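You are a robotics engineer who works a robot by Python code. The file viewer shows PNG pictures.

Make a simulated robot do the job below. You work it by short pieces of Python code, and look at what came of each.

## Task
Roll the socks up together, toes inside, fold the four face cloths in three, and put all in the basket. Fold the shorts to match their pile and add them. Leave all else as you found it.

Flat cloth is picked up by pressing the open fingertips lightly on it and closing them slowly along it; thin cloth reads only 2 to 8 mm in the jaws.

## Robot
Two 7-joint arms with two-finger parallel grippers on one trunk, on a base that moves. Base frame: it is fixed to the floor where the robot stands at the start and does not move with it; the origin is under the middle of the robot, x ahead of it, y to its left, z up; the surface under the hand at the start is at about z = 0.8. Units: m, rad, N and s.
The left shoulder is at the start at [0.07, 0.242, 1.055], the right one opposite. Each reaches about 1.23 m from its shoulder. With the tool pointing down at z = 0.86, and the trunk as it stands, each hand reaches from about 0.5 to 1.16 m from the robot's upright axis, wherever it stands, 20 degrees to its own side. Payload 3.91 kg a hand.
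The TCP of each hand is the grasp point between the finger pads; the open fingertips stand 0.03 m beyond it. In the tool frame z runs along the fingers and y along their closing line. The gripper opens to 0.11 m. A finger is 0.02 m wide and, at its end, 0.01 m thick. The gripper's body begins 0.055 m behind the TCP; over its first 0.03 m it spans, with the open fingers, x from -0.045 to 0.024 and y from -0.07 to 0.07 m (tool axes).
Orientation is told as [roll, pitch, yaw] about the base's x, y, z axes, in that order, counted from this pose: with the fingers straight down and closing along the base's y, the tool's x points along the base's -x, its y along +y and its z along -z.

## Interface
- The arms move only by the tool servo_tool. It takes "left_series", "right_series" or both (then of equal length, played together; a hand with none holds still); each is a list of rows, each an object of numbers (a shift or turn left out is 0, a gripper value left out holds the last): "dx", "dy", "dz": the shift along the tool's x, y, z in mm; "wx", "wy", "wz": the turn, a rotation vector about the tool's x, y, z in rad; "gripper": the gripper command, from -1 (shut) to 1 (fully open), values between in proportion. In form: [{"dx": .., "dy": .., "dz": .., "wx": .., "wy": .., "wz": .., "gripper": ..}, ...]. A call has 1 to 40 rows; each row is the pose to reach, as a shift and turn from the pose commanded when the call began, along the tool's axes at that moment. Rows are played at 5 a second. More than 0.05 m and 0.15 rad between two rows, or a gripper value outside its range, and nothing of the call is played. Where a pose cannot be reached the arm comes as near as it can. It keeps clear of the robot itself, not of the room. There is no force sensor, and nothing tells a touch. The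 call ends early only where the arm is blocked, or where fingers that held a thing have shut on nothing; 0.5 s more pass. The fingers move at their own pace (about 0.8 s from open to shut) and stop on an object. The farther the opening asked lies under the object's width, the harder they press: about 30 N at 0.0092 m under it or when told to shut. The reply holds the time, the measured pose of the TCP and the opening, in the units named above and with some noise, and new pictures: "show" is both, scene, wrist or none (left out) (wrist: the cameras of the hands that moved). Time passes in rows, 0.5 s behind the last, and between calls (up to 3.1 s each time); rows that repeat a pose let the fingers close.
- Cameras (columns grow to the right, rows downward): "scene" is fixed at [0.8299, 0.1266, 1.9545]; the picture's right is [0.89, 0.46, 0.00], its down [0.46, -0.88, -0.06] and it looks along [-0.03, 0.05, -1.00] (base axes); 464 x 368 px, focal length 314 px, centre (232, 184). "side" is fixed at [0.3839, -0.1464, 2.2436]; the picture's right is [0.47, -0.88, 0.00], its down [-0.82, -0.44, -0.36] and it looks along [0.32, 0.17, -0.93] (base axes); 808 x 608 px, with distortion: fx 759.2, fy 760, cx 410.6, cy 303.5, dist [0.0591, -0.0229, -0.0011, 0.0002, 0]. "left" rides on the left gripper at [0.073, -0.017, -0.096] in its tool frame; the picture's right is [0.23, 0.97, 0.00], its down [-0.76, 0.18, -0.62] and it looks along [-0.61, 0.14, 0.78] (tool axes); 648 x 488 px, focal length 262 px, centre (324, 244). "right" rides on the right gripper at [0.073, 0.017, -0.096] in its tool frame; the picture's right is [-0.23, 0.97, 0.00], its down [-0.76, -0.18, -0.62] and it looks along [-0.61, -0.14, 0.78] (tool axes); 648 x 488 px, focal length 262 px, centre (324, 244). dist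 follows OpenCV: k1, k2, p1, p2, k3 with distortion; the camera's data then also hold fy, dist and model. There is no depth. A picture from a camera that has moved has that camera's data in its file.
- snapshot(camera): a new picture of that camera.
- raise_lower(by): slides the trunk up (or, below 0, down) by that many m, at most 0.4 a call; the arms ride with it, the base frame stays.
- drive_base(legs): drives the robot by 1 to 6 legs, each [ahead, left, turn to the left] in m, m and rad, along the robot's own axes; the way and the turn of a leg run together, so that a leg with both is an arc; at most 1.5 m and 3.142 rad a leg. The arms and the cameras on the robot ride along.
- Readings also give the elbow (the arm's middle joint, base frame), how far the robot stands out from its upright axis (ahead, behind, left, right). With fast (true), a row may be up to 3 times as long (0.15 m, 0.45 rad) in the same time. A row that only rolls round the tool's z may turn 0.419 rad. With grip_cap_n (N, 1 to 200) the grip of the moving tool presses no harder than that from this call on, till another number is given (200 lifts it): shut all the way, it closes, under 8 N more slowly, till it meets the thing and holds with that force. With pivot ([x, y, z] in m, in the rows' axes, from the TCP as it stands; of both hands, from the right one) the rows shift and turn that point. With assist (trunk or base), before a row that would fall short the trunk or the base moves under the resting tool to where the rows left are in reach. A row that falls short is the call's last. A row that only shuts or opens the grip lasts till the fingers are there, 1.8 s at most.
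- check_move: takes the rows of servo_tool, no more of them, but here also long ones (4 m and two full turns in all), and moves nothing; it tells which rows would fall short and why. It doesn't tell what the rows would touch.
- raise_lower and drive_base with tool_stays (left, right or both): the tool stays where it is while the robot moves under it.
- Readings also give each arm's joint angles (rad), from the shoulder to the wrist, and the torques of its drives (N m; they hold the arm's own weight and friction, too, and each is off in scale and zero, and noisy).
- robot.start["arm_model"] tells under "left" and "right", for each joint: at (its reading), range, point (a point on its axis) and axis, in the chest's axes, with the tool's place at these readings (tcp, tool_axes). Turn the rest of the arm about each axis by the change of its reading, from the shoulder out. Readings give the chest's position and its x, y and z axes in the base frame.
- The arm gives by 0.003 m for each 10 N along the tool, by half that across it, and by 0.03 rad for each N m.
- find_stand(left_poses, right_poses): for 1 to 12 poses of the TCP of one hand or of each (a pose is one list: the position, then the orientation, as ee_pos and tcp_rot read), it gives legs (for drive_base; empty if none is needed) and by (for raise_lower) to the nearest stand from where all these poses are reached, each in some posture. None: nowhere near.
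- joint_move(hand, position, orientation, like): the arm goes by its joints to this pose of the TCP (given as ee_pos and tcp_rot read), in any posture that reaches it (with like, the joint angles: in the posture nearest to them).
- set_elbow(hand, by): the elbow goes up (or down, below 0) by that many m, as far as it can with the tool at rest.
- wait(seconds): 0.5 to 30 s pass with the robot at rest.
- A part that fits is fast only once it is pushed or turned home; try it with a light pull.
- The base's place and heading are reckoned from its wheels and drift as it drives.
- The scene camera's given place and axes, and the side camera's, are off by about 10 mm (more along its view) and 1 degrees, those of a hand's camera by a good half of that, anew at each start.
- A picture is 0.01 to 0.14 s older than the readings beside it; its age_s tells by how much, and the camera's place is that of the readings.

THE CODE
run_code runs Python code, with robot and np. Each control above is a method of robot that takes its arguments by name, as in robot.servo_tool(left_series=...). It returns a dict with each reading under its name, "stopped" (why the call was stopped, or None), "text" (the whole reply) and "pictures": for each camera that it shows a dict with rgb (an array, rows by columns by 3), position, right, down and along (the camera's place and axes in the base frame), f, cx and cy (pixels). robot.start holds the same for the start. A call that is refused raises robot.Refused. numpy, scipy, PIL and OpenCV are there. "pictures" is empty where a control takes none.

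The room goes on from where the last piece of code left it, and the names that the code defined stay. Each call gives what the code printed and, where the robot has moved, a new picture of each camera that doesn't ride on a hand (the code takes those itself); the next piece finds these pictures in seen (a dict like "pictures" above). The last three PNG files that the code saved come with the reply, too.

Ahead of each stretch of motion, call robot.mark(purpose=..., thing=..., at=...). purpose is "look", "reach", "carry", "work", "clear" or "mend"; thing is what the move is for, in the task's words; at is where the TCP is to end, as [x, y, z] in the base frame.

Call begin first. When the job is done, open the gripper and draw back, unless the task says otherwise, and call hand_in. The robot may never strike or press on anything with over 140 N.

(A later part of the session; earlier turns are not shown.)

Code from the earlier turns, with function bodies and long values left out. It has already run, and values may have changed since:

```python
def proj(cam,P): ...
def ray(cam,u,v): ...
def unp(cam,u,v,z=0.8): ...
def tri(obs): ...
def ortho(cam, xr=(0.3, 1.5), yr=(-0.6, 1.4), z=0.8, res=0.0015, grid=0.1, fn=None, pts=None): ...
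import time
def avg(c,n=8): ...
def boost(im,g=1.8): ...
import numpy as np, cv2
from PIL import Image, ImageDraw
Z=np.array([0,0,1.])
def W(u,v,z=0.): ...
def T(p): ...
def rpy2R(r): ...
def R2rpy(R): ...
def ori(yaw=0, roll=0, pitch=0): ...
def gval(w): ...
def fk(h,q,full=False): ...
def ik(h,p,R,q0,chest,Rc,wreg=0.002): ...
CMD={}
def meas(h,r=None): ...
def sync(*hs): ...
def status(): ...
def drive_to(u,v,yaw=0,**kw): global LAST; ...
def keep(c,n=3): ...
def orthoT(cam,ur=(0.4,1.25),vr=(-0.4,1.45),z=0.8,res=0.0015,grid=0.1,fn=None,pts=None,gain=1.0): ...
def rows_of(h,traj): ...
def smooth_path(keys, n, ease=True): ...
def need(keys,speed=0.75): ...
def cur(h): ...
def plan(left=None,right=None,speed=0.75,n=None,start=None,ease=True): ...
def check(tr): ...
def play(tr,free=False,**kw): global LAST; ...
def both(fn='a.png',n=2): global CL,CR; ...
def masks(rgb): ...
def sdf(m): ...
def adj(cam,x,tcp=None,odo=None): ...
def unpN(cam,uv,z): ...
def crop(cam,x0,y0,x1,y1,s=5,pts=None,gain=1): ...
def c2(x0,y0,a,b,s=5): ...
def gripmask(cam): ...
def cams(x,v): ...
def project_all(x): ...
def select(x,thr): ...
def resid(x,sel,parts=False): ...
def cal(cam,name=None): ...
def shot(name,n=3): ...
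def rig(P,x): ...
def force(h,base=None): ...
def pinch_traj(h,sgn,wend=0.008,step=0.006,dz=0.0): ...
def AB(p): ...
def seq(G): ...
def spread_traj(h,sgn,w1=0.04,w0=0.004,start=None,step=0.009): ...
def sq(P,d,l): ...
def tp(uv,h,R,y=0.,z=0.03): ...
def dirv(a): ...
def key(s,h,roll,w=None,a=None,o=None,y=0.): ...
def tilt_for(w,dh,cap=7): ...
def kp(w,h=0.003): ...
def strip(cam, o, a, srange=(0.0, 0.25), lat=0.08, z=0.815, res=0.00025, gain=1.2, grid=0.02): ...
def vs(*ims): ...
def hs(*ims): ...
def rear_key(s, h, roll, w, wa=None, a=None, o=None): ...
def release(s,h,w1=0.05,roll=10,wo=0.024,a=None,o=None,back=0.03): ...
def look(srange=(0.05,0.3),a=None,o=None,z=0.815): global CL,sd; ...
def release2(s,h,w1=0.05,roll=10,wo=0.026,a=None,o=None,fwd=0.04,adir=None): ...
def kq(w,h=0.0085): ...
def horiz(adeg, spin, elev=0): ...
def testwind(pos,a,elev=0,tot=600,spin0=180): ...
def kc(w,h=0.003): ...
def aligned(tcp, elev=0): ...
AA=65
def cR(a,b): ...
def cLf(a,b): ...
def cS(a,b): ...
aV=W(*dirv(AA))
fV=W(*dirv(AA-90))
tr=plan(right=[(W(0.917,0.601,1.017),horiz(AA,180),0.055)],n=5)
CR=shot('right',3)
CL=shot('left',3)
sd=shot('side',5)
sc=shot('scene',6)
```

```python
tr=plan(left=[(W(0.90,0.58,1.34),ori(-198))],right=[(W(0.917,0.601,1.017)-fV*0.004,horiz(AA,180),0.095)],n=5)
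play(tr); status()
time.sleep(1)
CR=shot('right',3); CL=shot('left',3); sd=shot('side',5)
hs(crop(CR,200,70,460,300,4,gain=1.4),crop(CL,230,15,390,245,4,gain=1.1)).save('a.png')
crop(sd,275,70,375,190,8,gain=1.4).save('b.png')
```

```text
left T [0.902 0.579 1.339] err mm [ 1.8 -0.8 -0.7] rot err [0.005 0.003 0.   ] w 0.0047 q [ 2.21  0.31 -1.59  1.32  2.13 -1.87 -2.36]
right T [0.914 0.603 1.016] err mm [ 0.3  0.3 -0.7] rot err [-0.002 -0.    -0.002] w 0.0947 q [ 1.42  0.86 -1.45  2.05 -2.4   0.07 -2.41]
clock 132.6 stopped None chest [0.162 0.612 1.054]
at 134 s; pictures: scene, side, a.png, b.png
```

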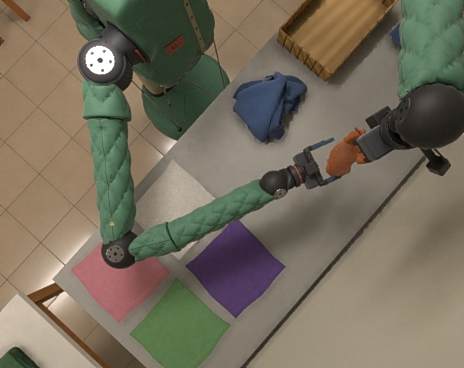

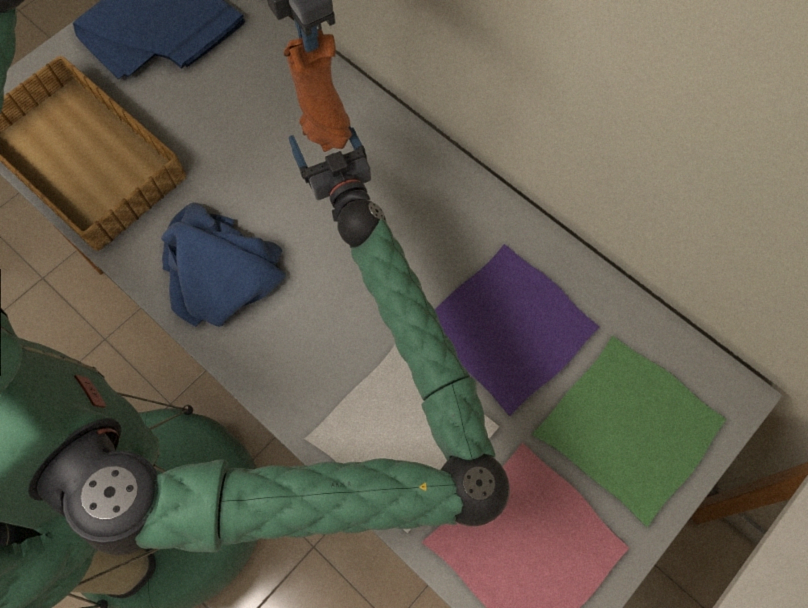

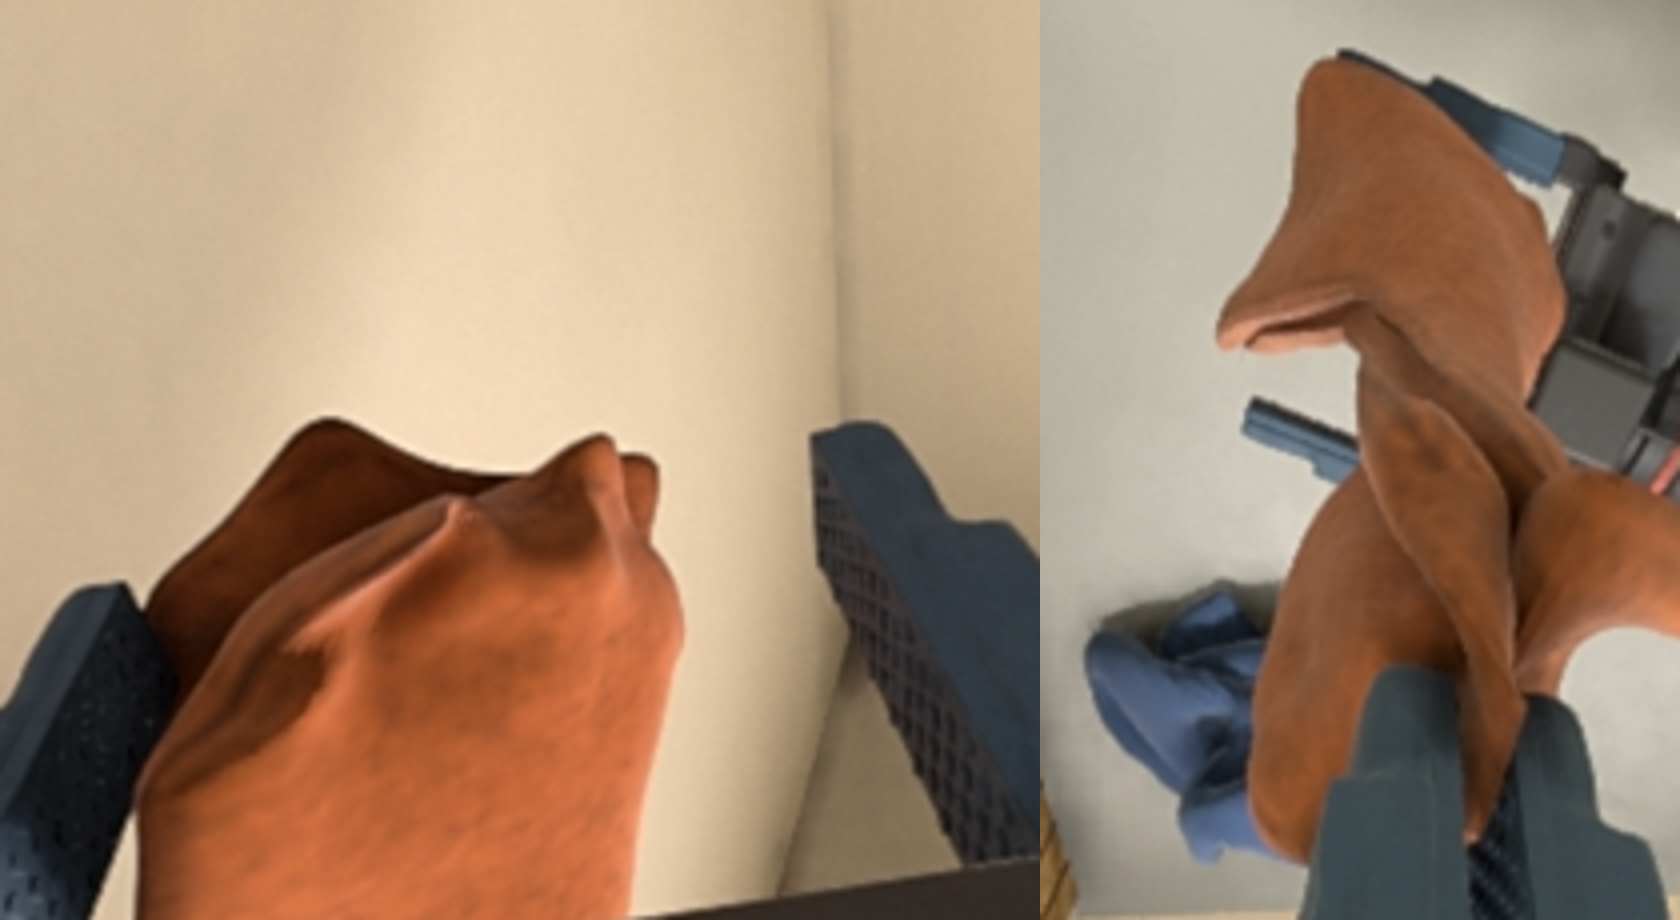

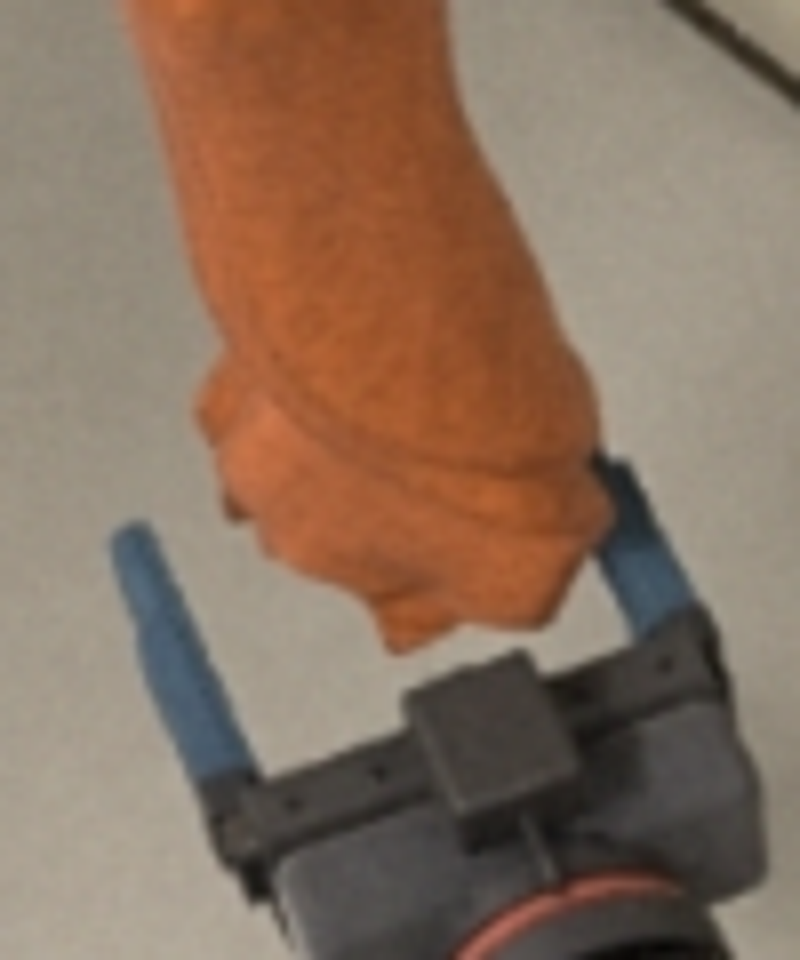

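```python
def cR(a,b): return c2(200,70,a,b,4)
def cLf(a,b): return c2(230,15,a-1040,b,4)
def cS(a,b): return c2(275,70,a,b,8)
p,R=meas('right')
for name,obs in {'outer shoulder up':[(CR,*cR(140,795)),(sd,*cS(545,630))],
 'outer shoulder low':[(CR,*cR(145,610)),(sd,*cS(590,560))],
 'inner shoulder low':[(CR,*cR(683,620)),(sd,*cS(198,410)),(CL,*cLf(1218,335))],
 'inner shoulder up':[(CR,*cR(660,560)),(sd,*cS(220,470)),(CL,*cLf(1250,348))],
 'spike out low':[(CR,*cR(330,420)),(sd,*cS(400,650))],
 'spike in low':[(CR,*cR(650,458)),(sd,*cS(232,518))],
 'spike in up':[(CR,*cR(605,436)),(sd,*cS(265,555))]}.items():
    P,e=tri(obs); print(name,T(P),'tool',(R.T@(P-p)*1000).round(0),np.round(e,1))
```

```text
outer shoulder up [0.93  0.571 1.004] tool [ 12. -29. -22.] [1.7 0.4]
outer shoulder low [0.95  0.586 0.998] tool [ 19. -40.  -0.] [20.5  4.6]
inner shoulder low [0.905 0.653 1.041] tool [-24.  28.  41.] [0.7 0.1 0.3]
inner shoulder up [0.902 0.645 1.026] tool [-9. 29. 33.] [4.4 0.7 2.8]
spike out low [0.915 0.603 0.981] tool [35. -2.  1.] [5.6 1.1]
spike in low [0.903 0.645 1.008] tool [ 8. 27. 33.] [0.2 0.1]
spike in up [0.904 0.636 1.   ] tool [16. 23. 26.] [1.1 0.3]
at 134 s; pictures: none, as the robot has not moved
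```

```python
tr=plan(right=[(CMD['right'][0]-aV*0.012+fV*0.006-Z*0.001,horiz(AA,180),0.11)],n=3)
play(tr); status()
time.sleep(1)
CR=shot('right',3); CL=shot('left',3); sd=shot('side',5)
hs(crop(CR,200,70,460,300,4,gain=1.4),crop(CL,230,15,390,245,4,gain=1.1)).save('a.png')
crop(sd,275,70,375,190,8,gain=1.4).save('b.png')
```

```text
left T [0.902 0.579 1.339] err mm [ 1.7 -1.  -0.7] rot err [0.005 0.003 0.001] w 0.0047 q [ 2.21  0.31 -1.59  1.32  2.13 -1.87 -2.36]
right T [0.914 0.59  1.016] err mm [ 0.3  0.2 -0.4] rot err [ 0.     0.    -0.001] w 0.1098 q [ 1.44  0.88 -1.48  2.05 -2.39  0.04 -2.41]
clock 134.9 stopped None chest [0.162 0.612 1.054]
at 136 s; pictures: scene, side, a.png, b.png
```

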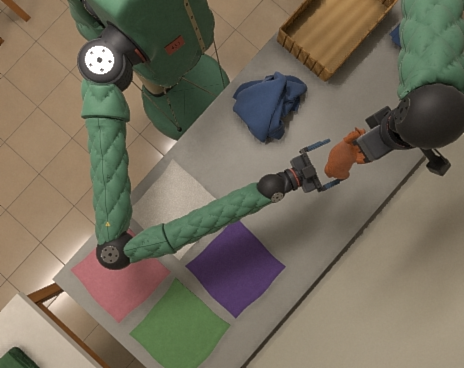

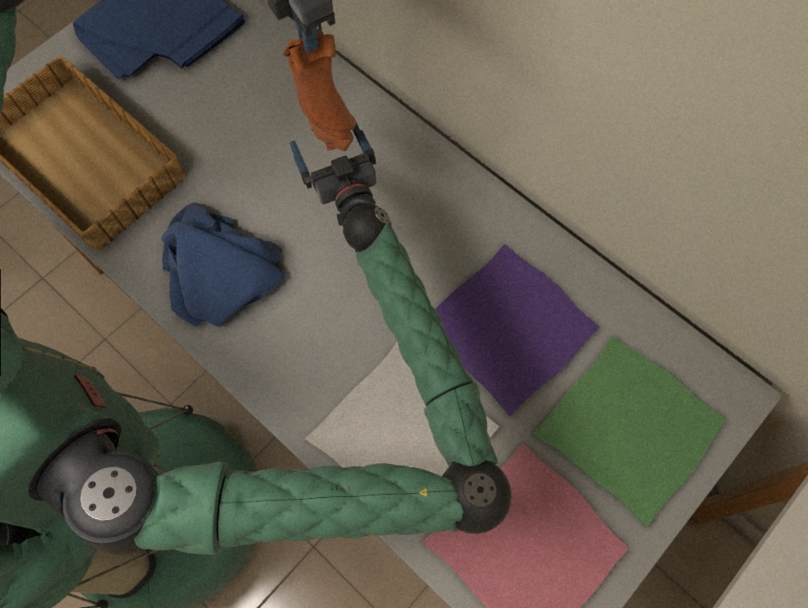

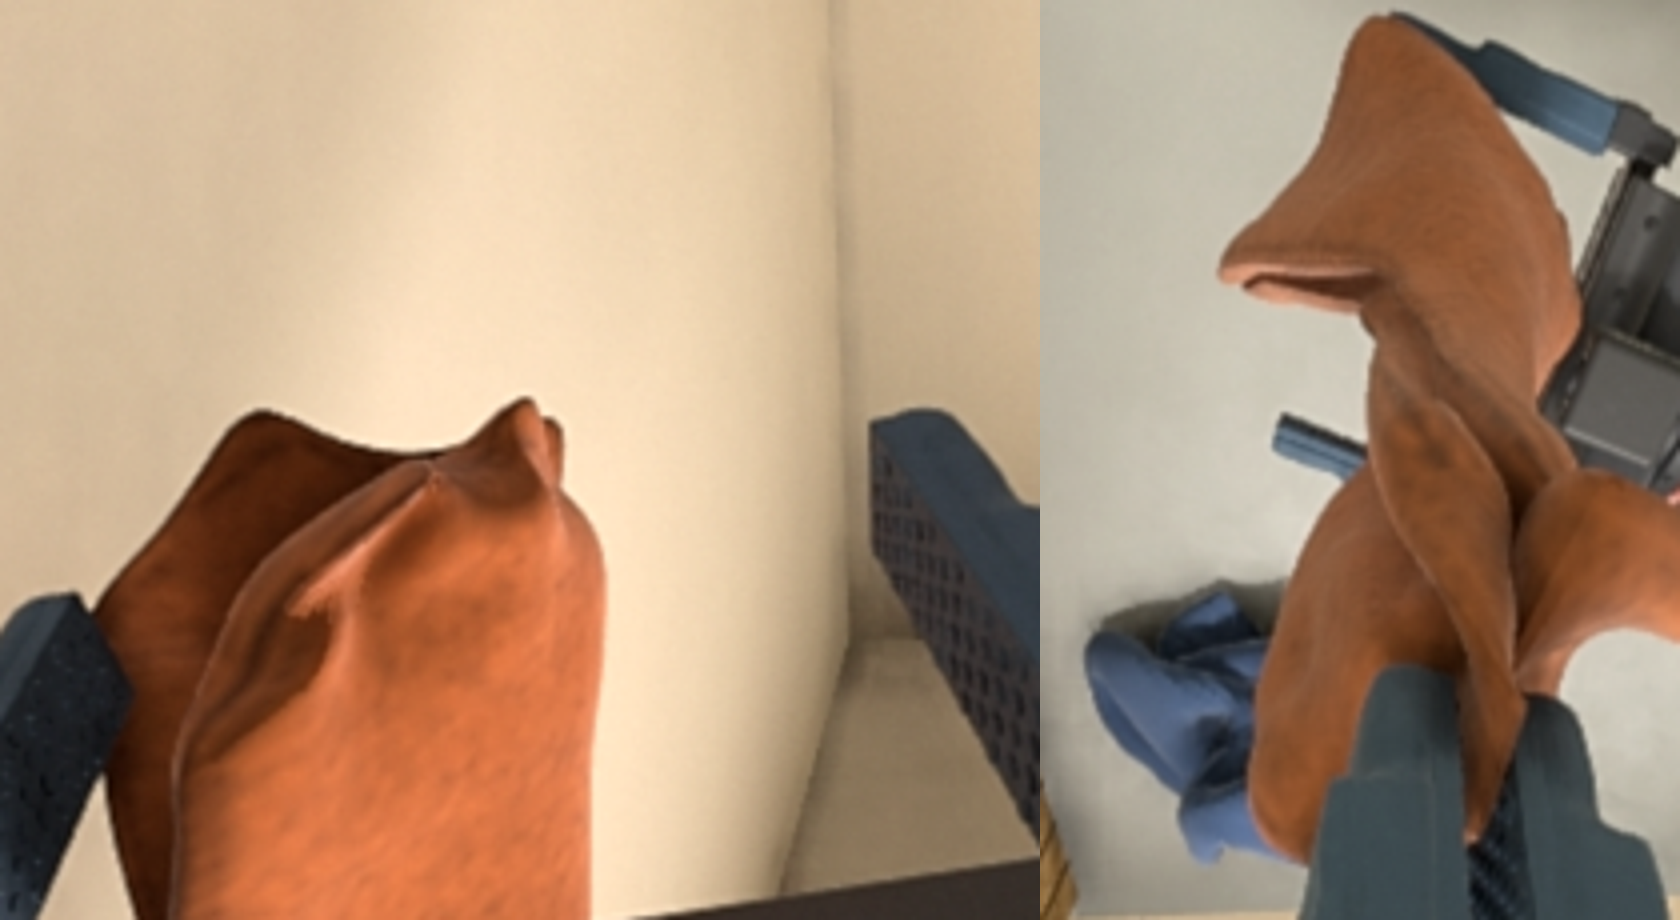

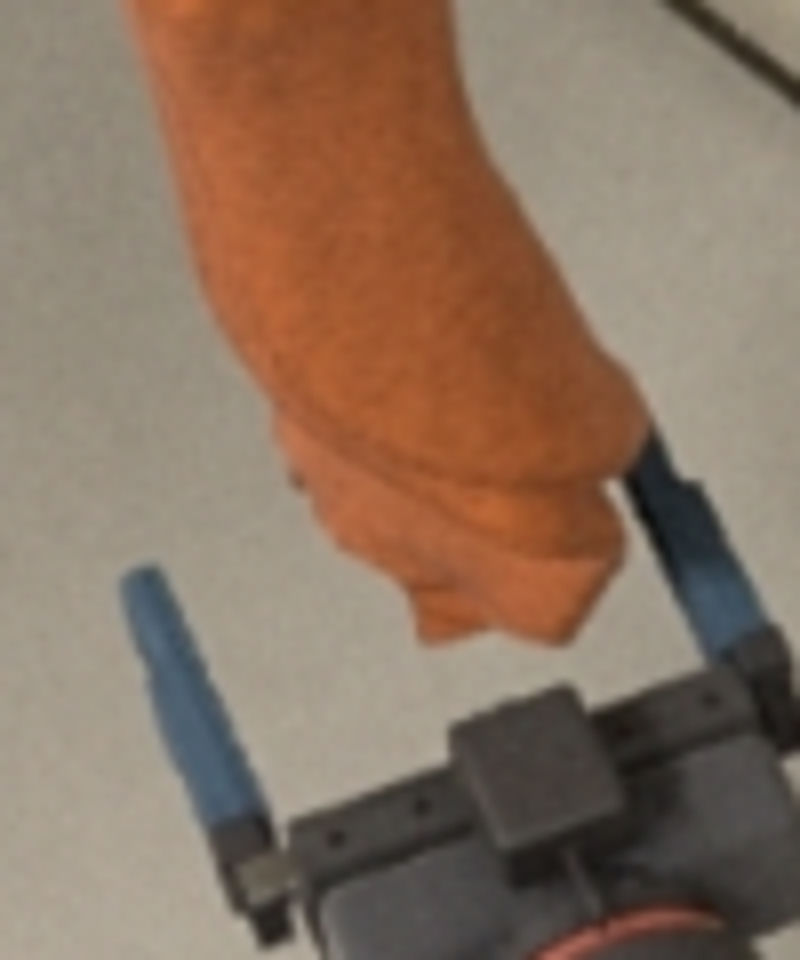

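```python
robot.mark(purpose='mend',thing='socks',at=W(0.91,0.595,1.017).tolist())
tr=plan(right=[(CMD['right'][0]-aV*0.065-fV*0.002,horiz(AA,180),0.11)],n=3)
play(tr); status()
time.sleep(2)
CR=shot('right',2);CR=shot('right',3); CL=shot('left',3); sd=shot('side',5)
hs(crop(CR,200,70,460,300,4,gain=1.4),crop(CL,230,15,390,245,4,gain=1.1)).save('a.png')
crop(sd,275,70,375,190,8,gain=1.4).save('b.png')
```

```text
left T [0.902 0.58  1.339] err mm [ 1.8 -0.5 -0.7] rot err [0.005 0.003 0.001] w 0.0047 q [ 2.21  0.31 -1.59  1.32  2.13 -1.87 -2.36]
right T [0.885 0.532 1.016] err mm [ 0.4  0.9 -0.2] rot err [-0.    -0.    -0.001] w 0.1098 q [ 1.52  1.01 -1.57  2.12 -2.38 -0.04 -2.4 ]
clock 137.0 stopped None chest [0.162 0.611 1.054]
at 140 s; pictures: scene, side, a.png, b.png
```

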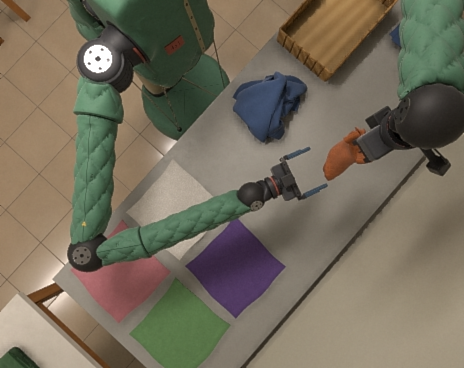

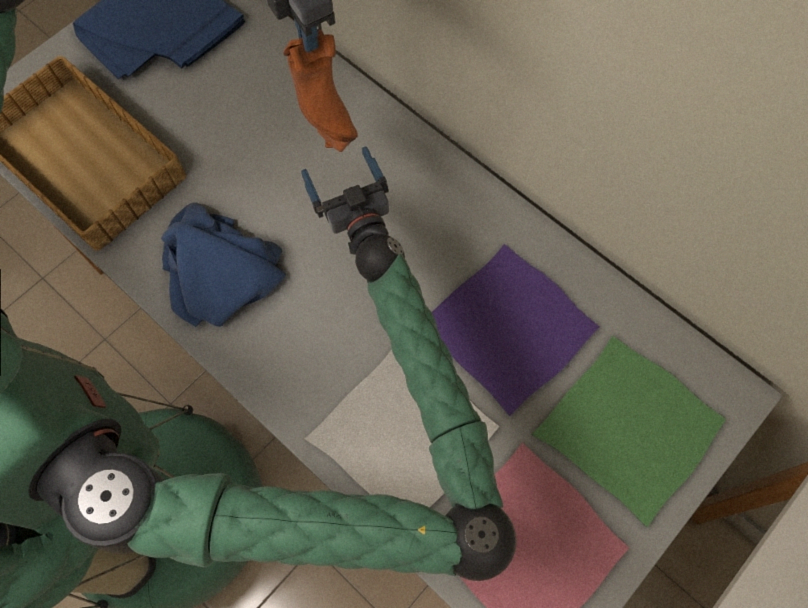

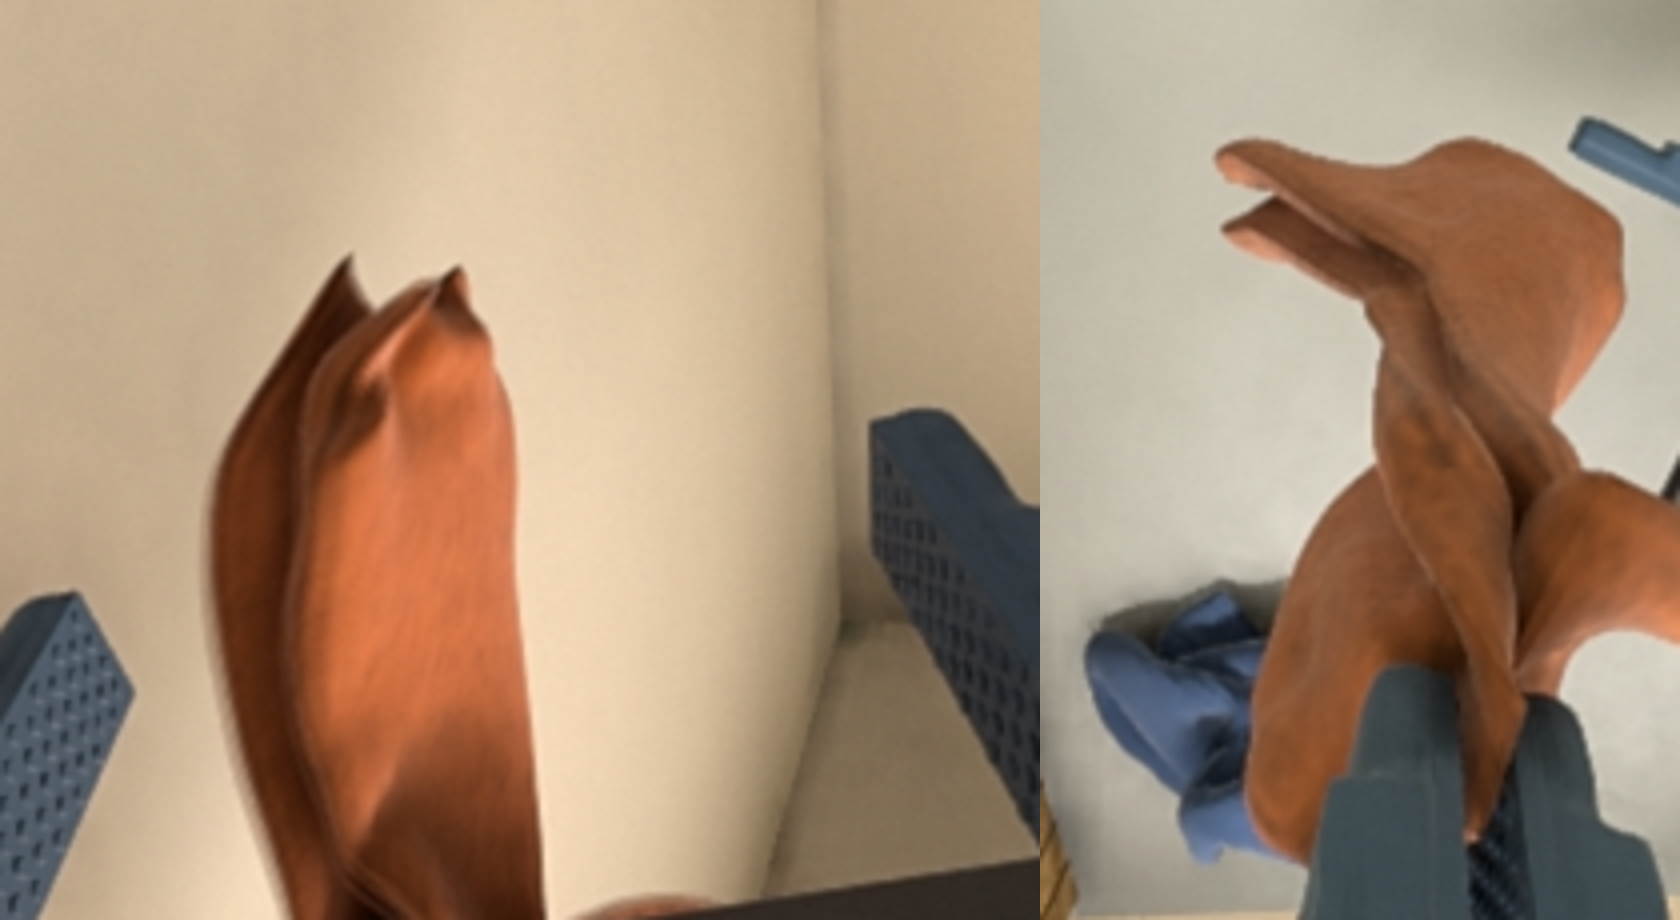

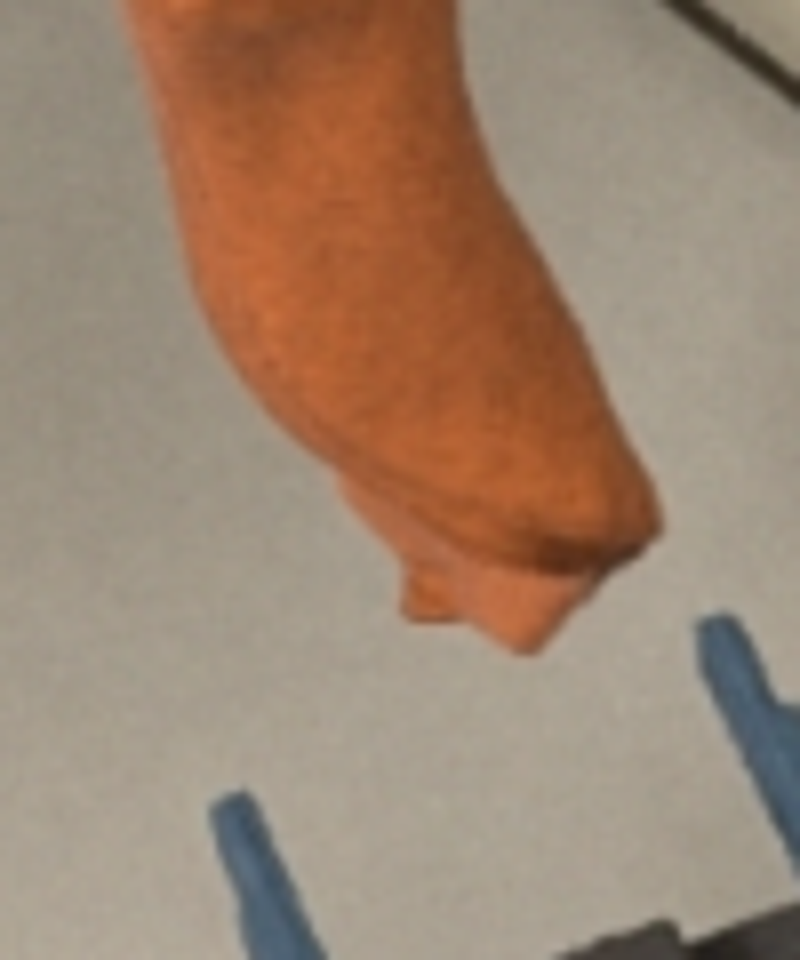

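```python
p,R=meas('right')
for name,obs in {'outer shoulder up':[(CR,*cR(305,430)),(sd,*cS(528,655))],
 'outer shoulder low':[(CR,*cR(217,470)),(CL,*cLf(1465,140))],
 'inner shoulder low':[(CR,*cR(470,390)),(CL,*cLf(1215,158))],
 'inner shoulder up':[(CR,*cR(510,410)),(CL,*cLf(1222,230))],
 'spike out low':[(CR,*cR(350,255)),(sd,*cS(405,620))]}.items():
    P,e=tri(obs); print(name,T(P),'tool',(R.T@(P-p)*1000).round(0),np.round(e,1))
for a,b in [(217,470),(300,450),(515,450)]:
    d=R.T@ray(CR,*cR(a,b)); o=R.T@(CR['position']-p); print([((o+d*(z-o[2])/d[2])*1000).round(0).tolist() for z in (0.04,0.07,0.1,0.13)])
```

```text
outer shoulder up [0.925 0.57  1.001] tool [ 15. -20.  52.] [0.7 0.2]
outer shoulder low [0.948 0.569 1.007] tool [  8. -42.  60.] [3.  1.7]
inner shoulder low [0.948 0.648 1.03 ] tool [-15.  -9. 131.] [4.7 4. ]
inner shoulder up [0.934 0.646 1.034] tool [-19.   4. 124.] [0.  0.1]
spike out low [0.924 0.603 0.985] tool [31. -6. 81.] [9.9 3.3]
[[17.0, -32.0, 40.0], [5.0, -43.0, 70.0], [-7.0, -55.0, 100.0], [-19.0, -66.0, 130.0]]
[[17.0, -19.0, 40.0], [5.0, -28.0, 70.0], [-7.0, -37.0, 100.0], [-19.0, -46.0, 130.0]]
[[10.0, 10.0, 40.0], [-4.0, 7.0, 70.0], [-17.0, 5.0, 100.0], [-31.0, 2.0, 130.0]]
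at 140 s; pictures: none, as the robot has not moved
```

```python
robot.mark(purpose='reach',thing='socks',at=(CMD['right'][0]+aV*0.073+fV*0.018).tolist())
p0=CMD['right'][0]; Rw=horiz(AA,180); p1=p0+aV*0.074+fV*0.017
tr=plan(right=[(p0+aV*0.015+fV*0.017,Rw,0.11),(p1,Rw,0.11)],n=5)
tr['right']+=[(p1,Rw,w) for w in (0.095,0.078,0.06,0.045,0.03,0.015,0,0,0)]
play(tr); status()
CR=shot('right',3); CL=shot('left',3); sd=shot('side',5)
hs(crop(CR,200,70,460,300,4,gain=1.4),crop(CL,230,15,390,245,4,gain=1.1)).save('a.png')
crop(sd,275,70,375,190,8,gain=1.4).save('b.png')
```

```text
left T [0.902 0.579 1.339] err mm [ 1.7 -1.  -0.7] rot err [0.005 0.003 0.001] w 0.0047 q [ 2.21  0.31 -1.59  1.32  2.13 -1.87 -2.36]
right T [0.931 0.591 1.016] err mm [-0.   0.2 -0.4] rot err [-0.002  0.001  0.001] w 0.0042 q [ 1.49  0.86 -1.53  2.01 -2.38  0.   -2.4 ]
clock 148.9 stopped None chest [0.162 0.612 1.054]
at 149 s; pictures: scene, side, a.png, b.png
```

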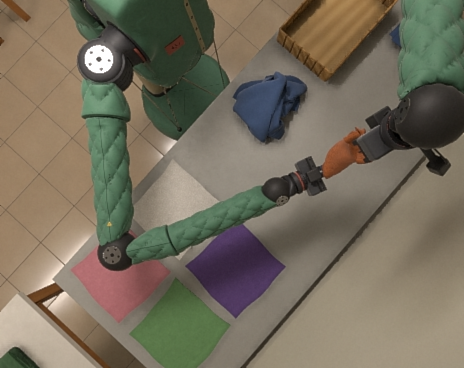

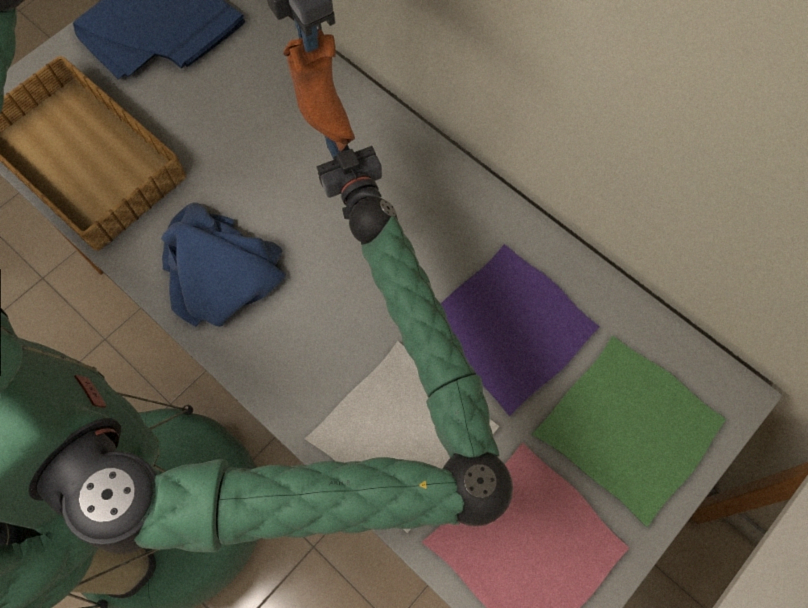

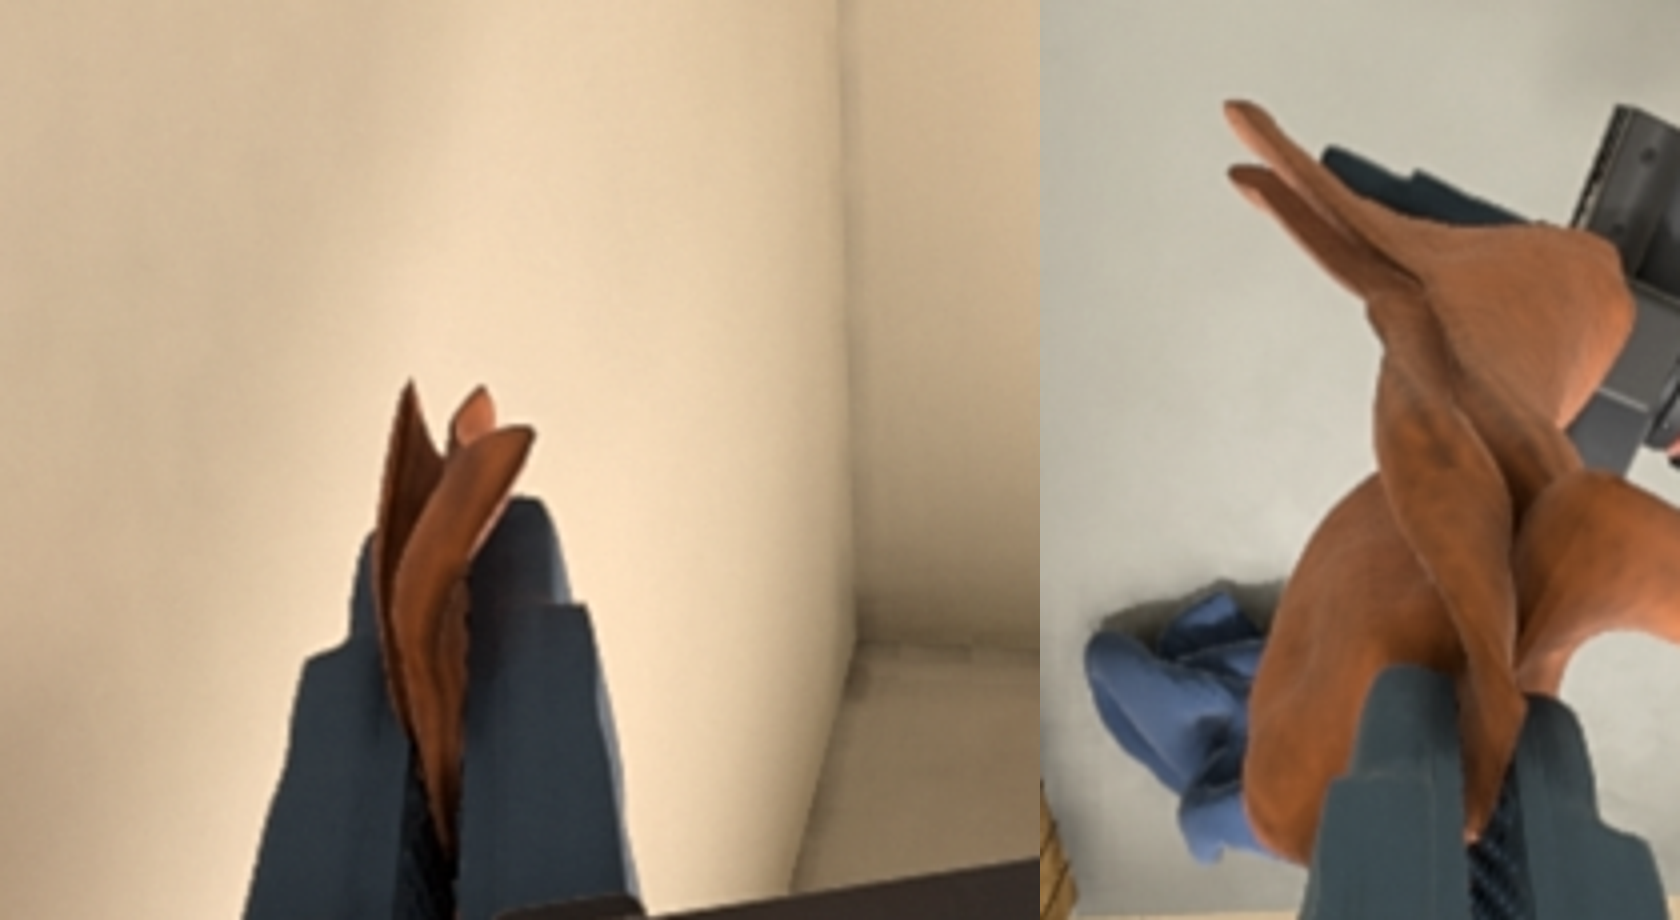

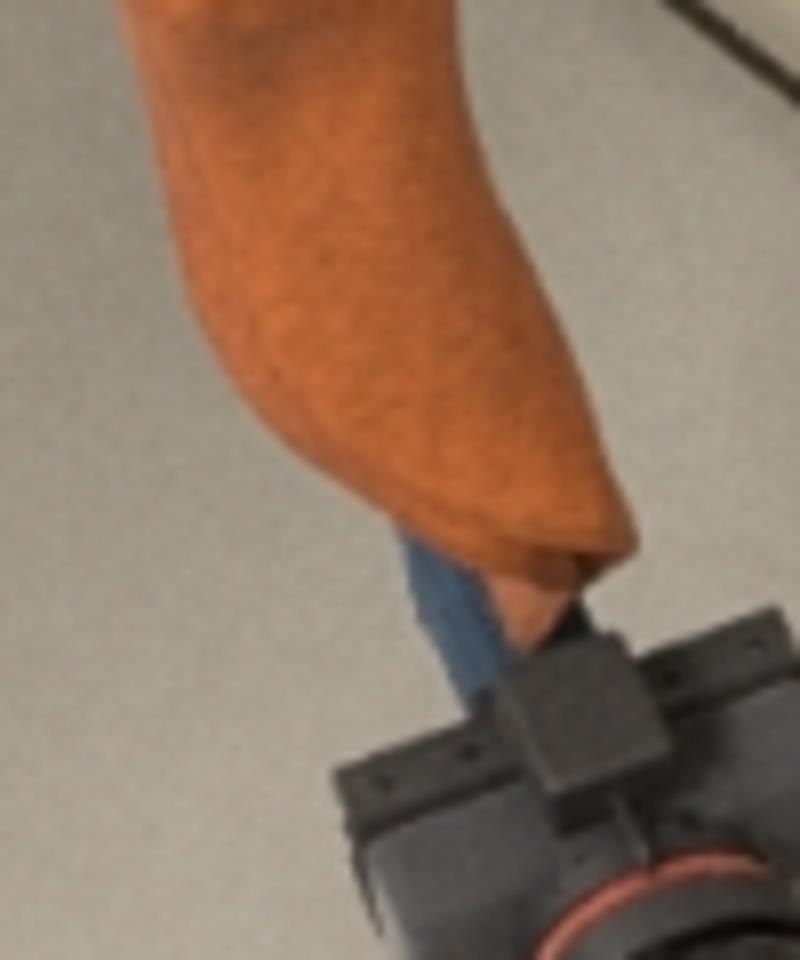

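```python
PW=CMD['right'][0].copy(); CW=PW+aV*0.018; SPIN=180
def lkey(D,A_,H,yaw=AA-180,roll=0,w=None):
    R=ori(yaw,roll); return (CW-fV*D+aV*A_+Z*H-R[:,2]*0.03,R,w)
def wind(n,deg):
    global SPIN
    t=[(PW,horiz(AA,SPIN+deg*(i+1)/n),None) for i in range(n)]; SPIN+=deg; return t
robot.mark(purpose='work',thing='socks',at=PW.tolist())
tr=plan(left=[lkey(0.06,0.02,0.25,-165),lkey(0.14,0.075,0.13,-130),lkey(0.14,0.09,0.01)],speed=0.75)
n=len(tr['left']); print(n)
tr['right']=[cur('right')]*(n-6)+wind(6,100)
check(tr); play(tr); status()
def views():
    global CR,CL,sd,sc
    CR=shot('right',2); CL=shot('left',2); sd=shot('side',4); sc=shot('scene',4)
    hs(Image.fromarray(CR['rgb']),Image.fromarray(CL['rgb'])).save('a.png')
    hs(crop(sd,225,50,385,210,5,gain=1.4),crop(sc,285,100,385,200,8,gain=1.3)).save('b.png')
views()
```

```text
14
every row is in reach
left T [0.851 0.748 1.057] err mm [ 0.6 -0.2  0.6] rot err [ 0.006  0.001 -0.005] w 0.0047 q [ 2.21  0.7  -1.98  1.92  2.02 -1.44 -0.91]
right T [0.93  0.593 1.016] err mm [-0.7  1.7 -0.3] rot err [-0.007 -0.003  0.008] w 0.0042 q [ 1.61  0.86 -1.68  2.   -1.61 -0.08 -1.38]
clock 152.9 stopped None chest [0.162 0.613 1.054]
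at 153 s; pictures: scene, side, a.png, b.png
```

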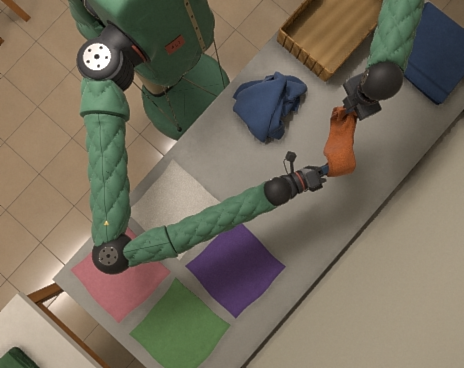

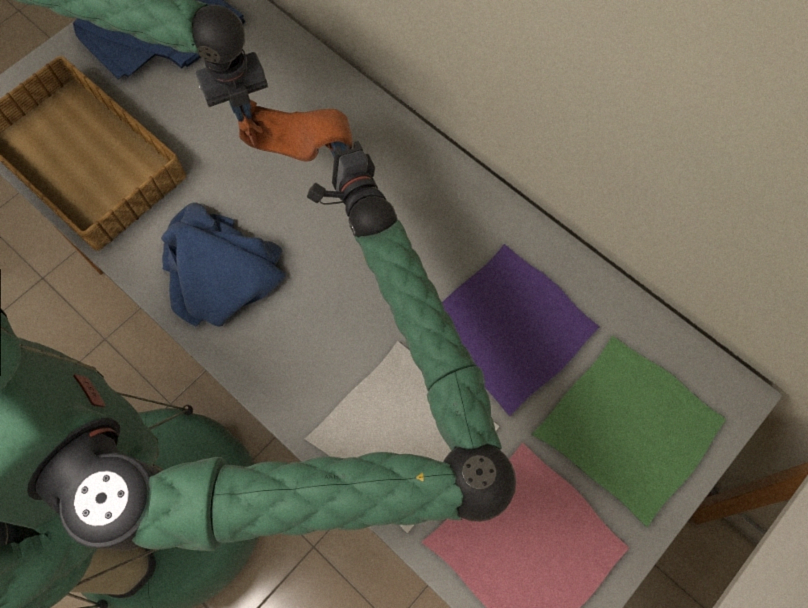

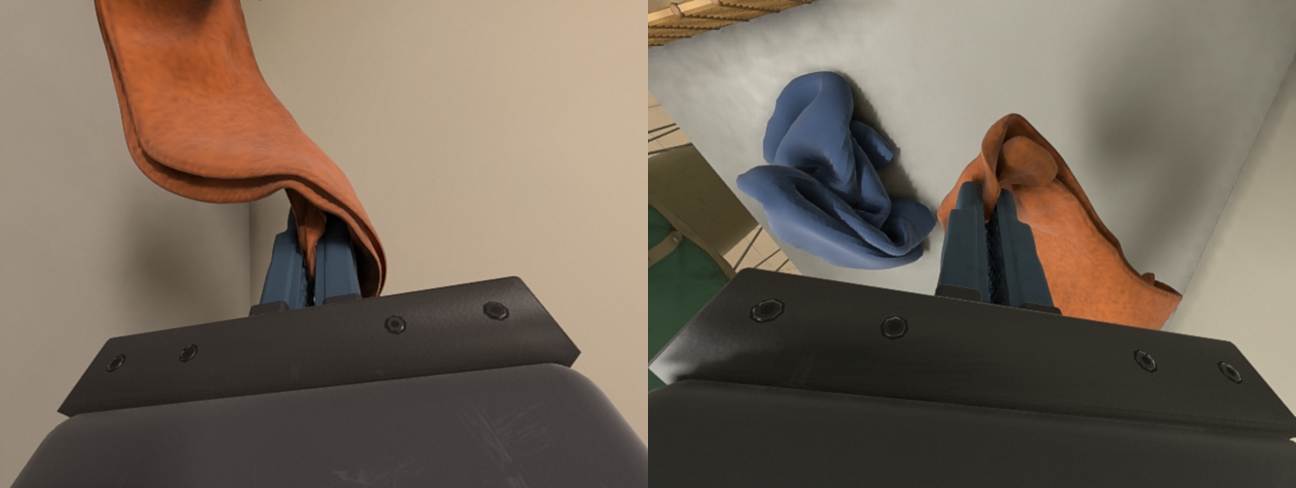

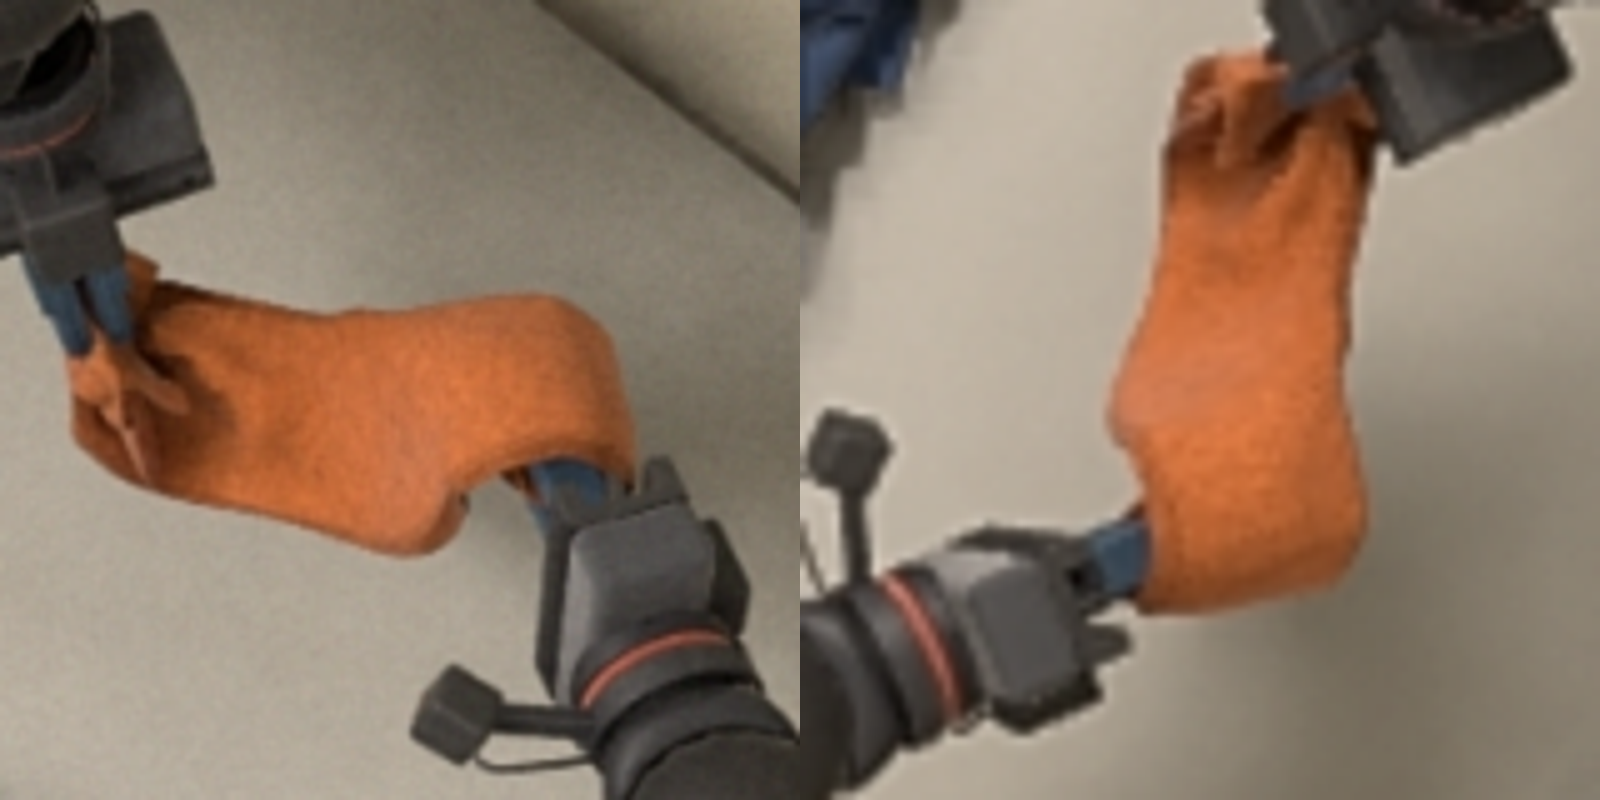

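```python
n=9
tr=plan(left=[lkey(0.125,0.068,-0.045)],n=n); tr['right']=wind(n,160)
check(tr); play(tr); status(); views()
```

```text
every row is in reach
left T [0.855 0.721 1.001] err mm [ 0.6 -0.9  0. ] rot err [ 0.006  0.001 -0.007] w 0.0047 q [ 2.14  0.65 -2.    1.94  1.96 -1.37 -0.86]
right T [0.931 0.592 1.016] err mm [ 0.2  0.9 -0.2] rot err [-0.007 -0.001  0.005] w 0.0042 q [ 1.68  0.86 -1.76  2.   -1.56 -0.13  1.39]
clock 155.6 stopped None chest [0.162 0.613 1.054]
at 156 s; pictures: scene, side, a.png, b.png
```

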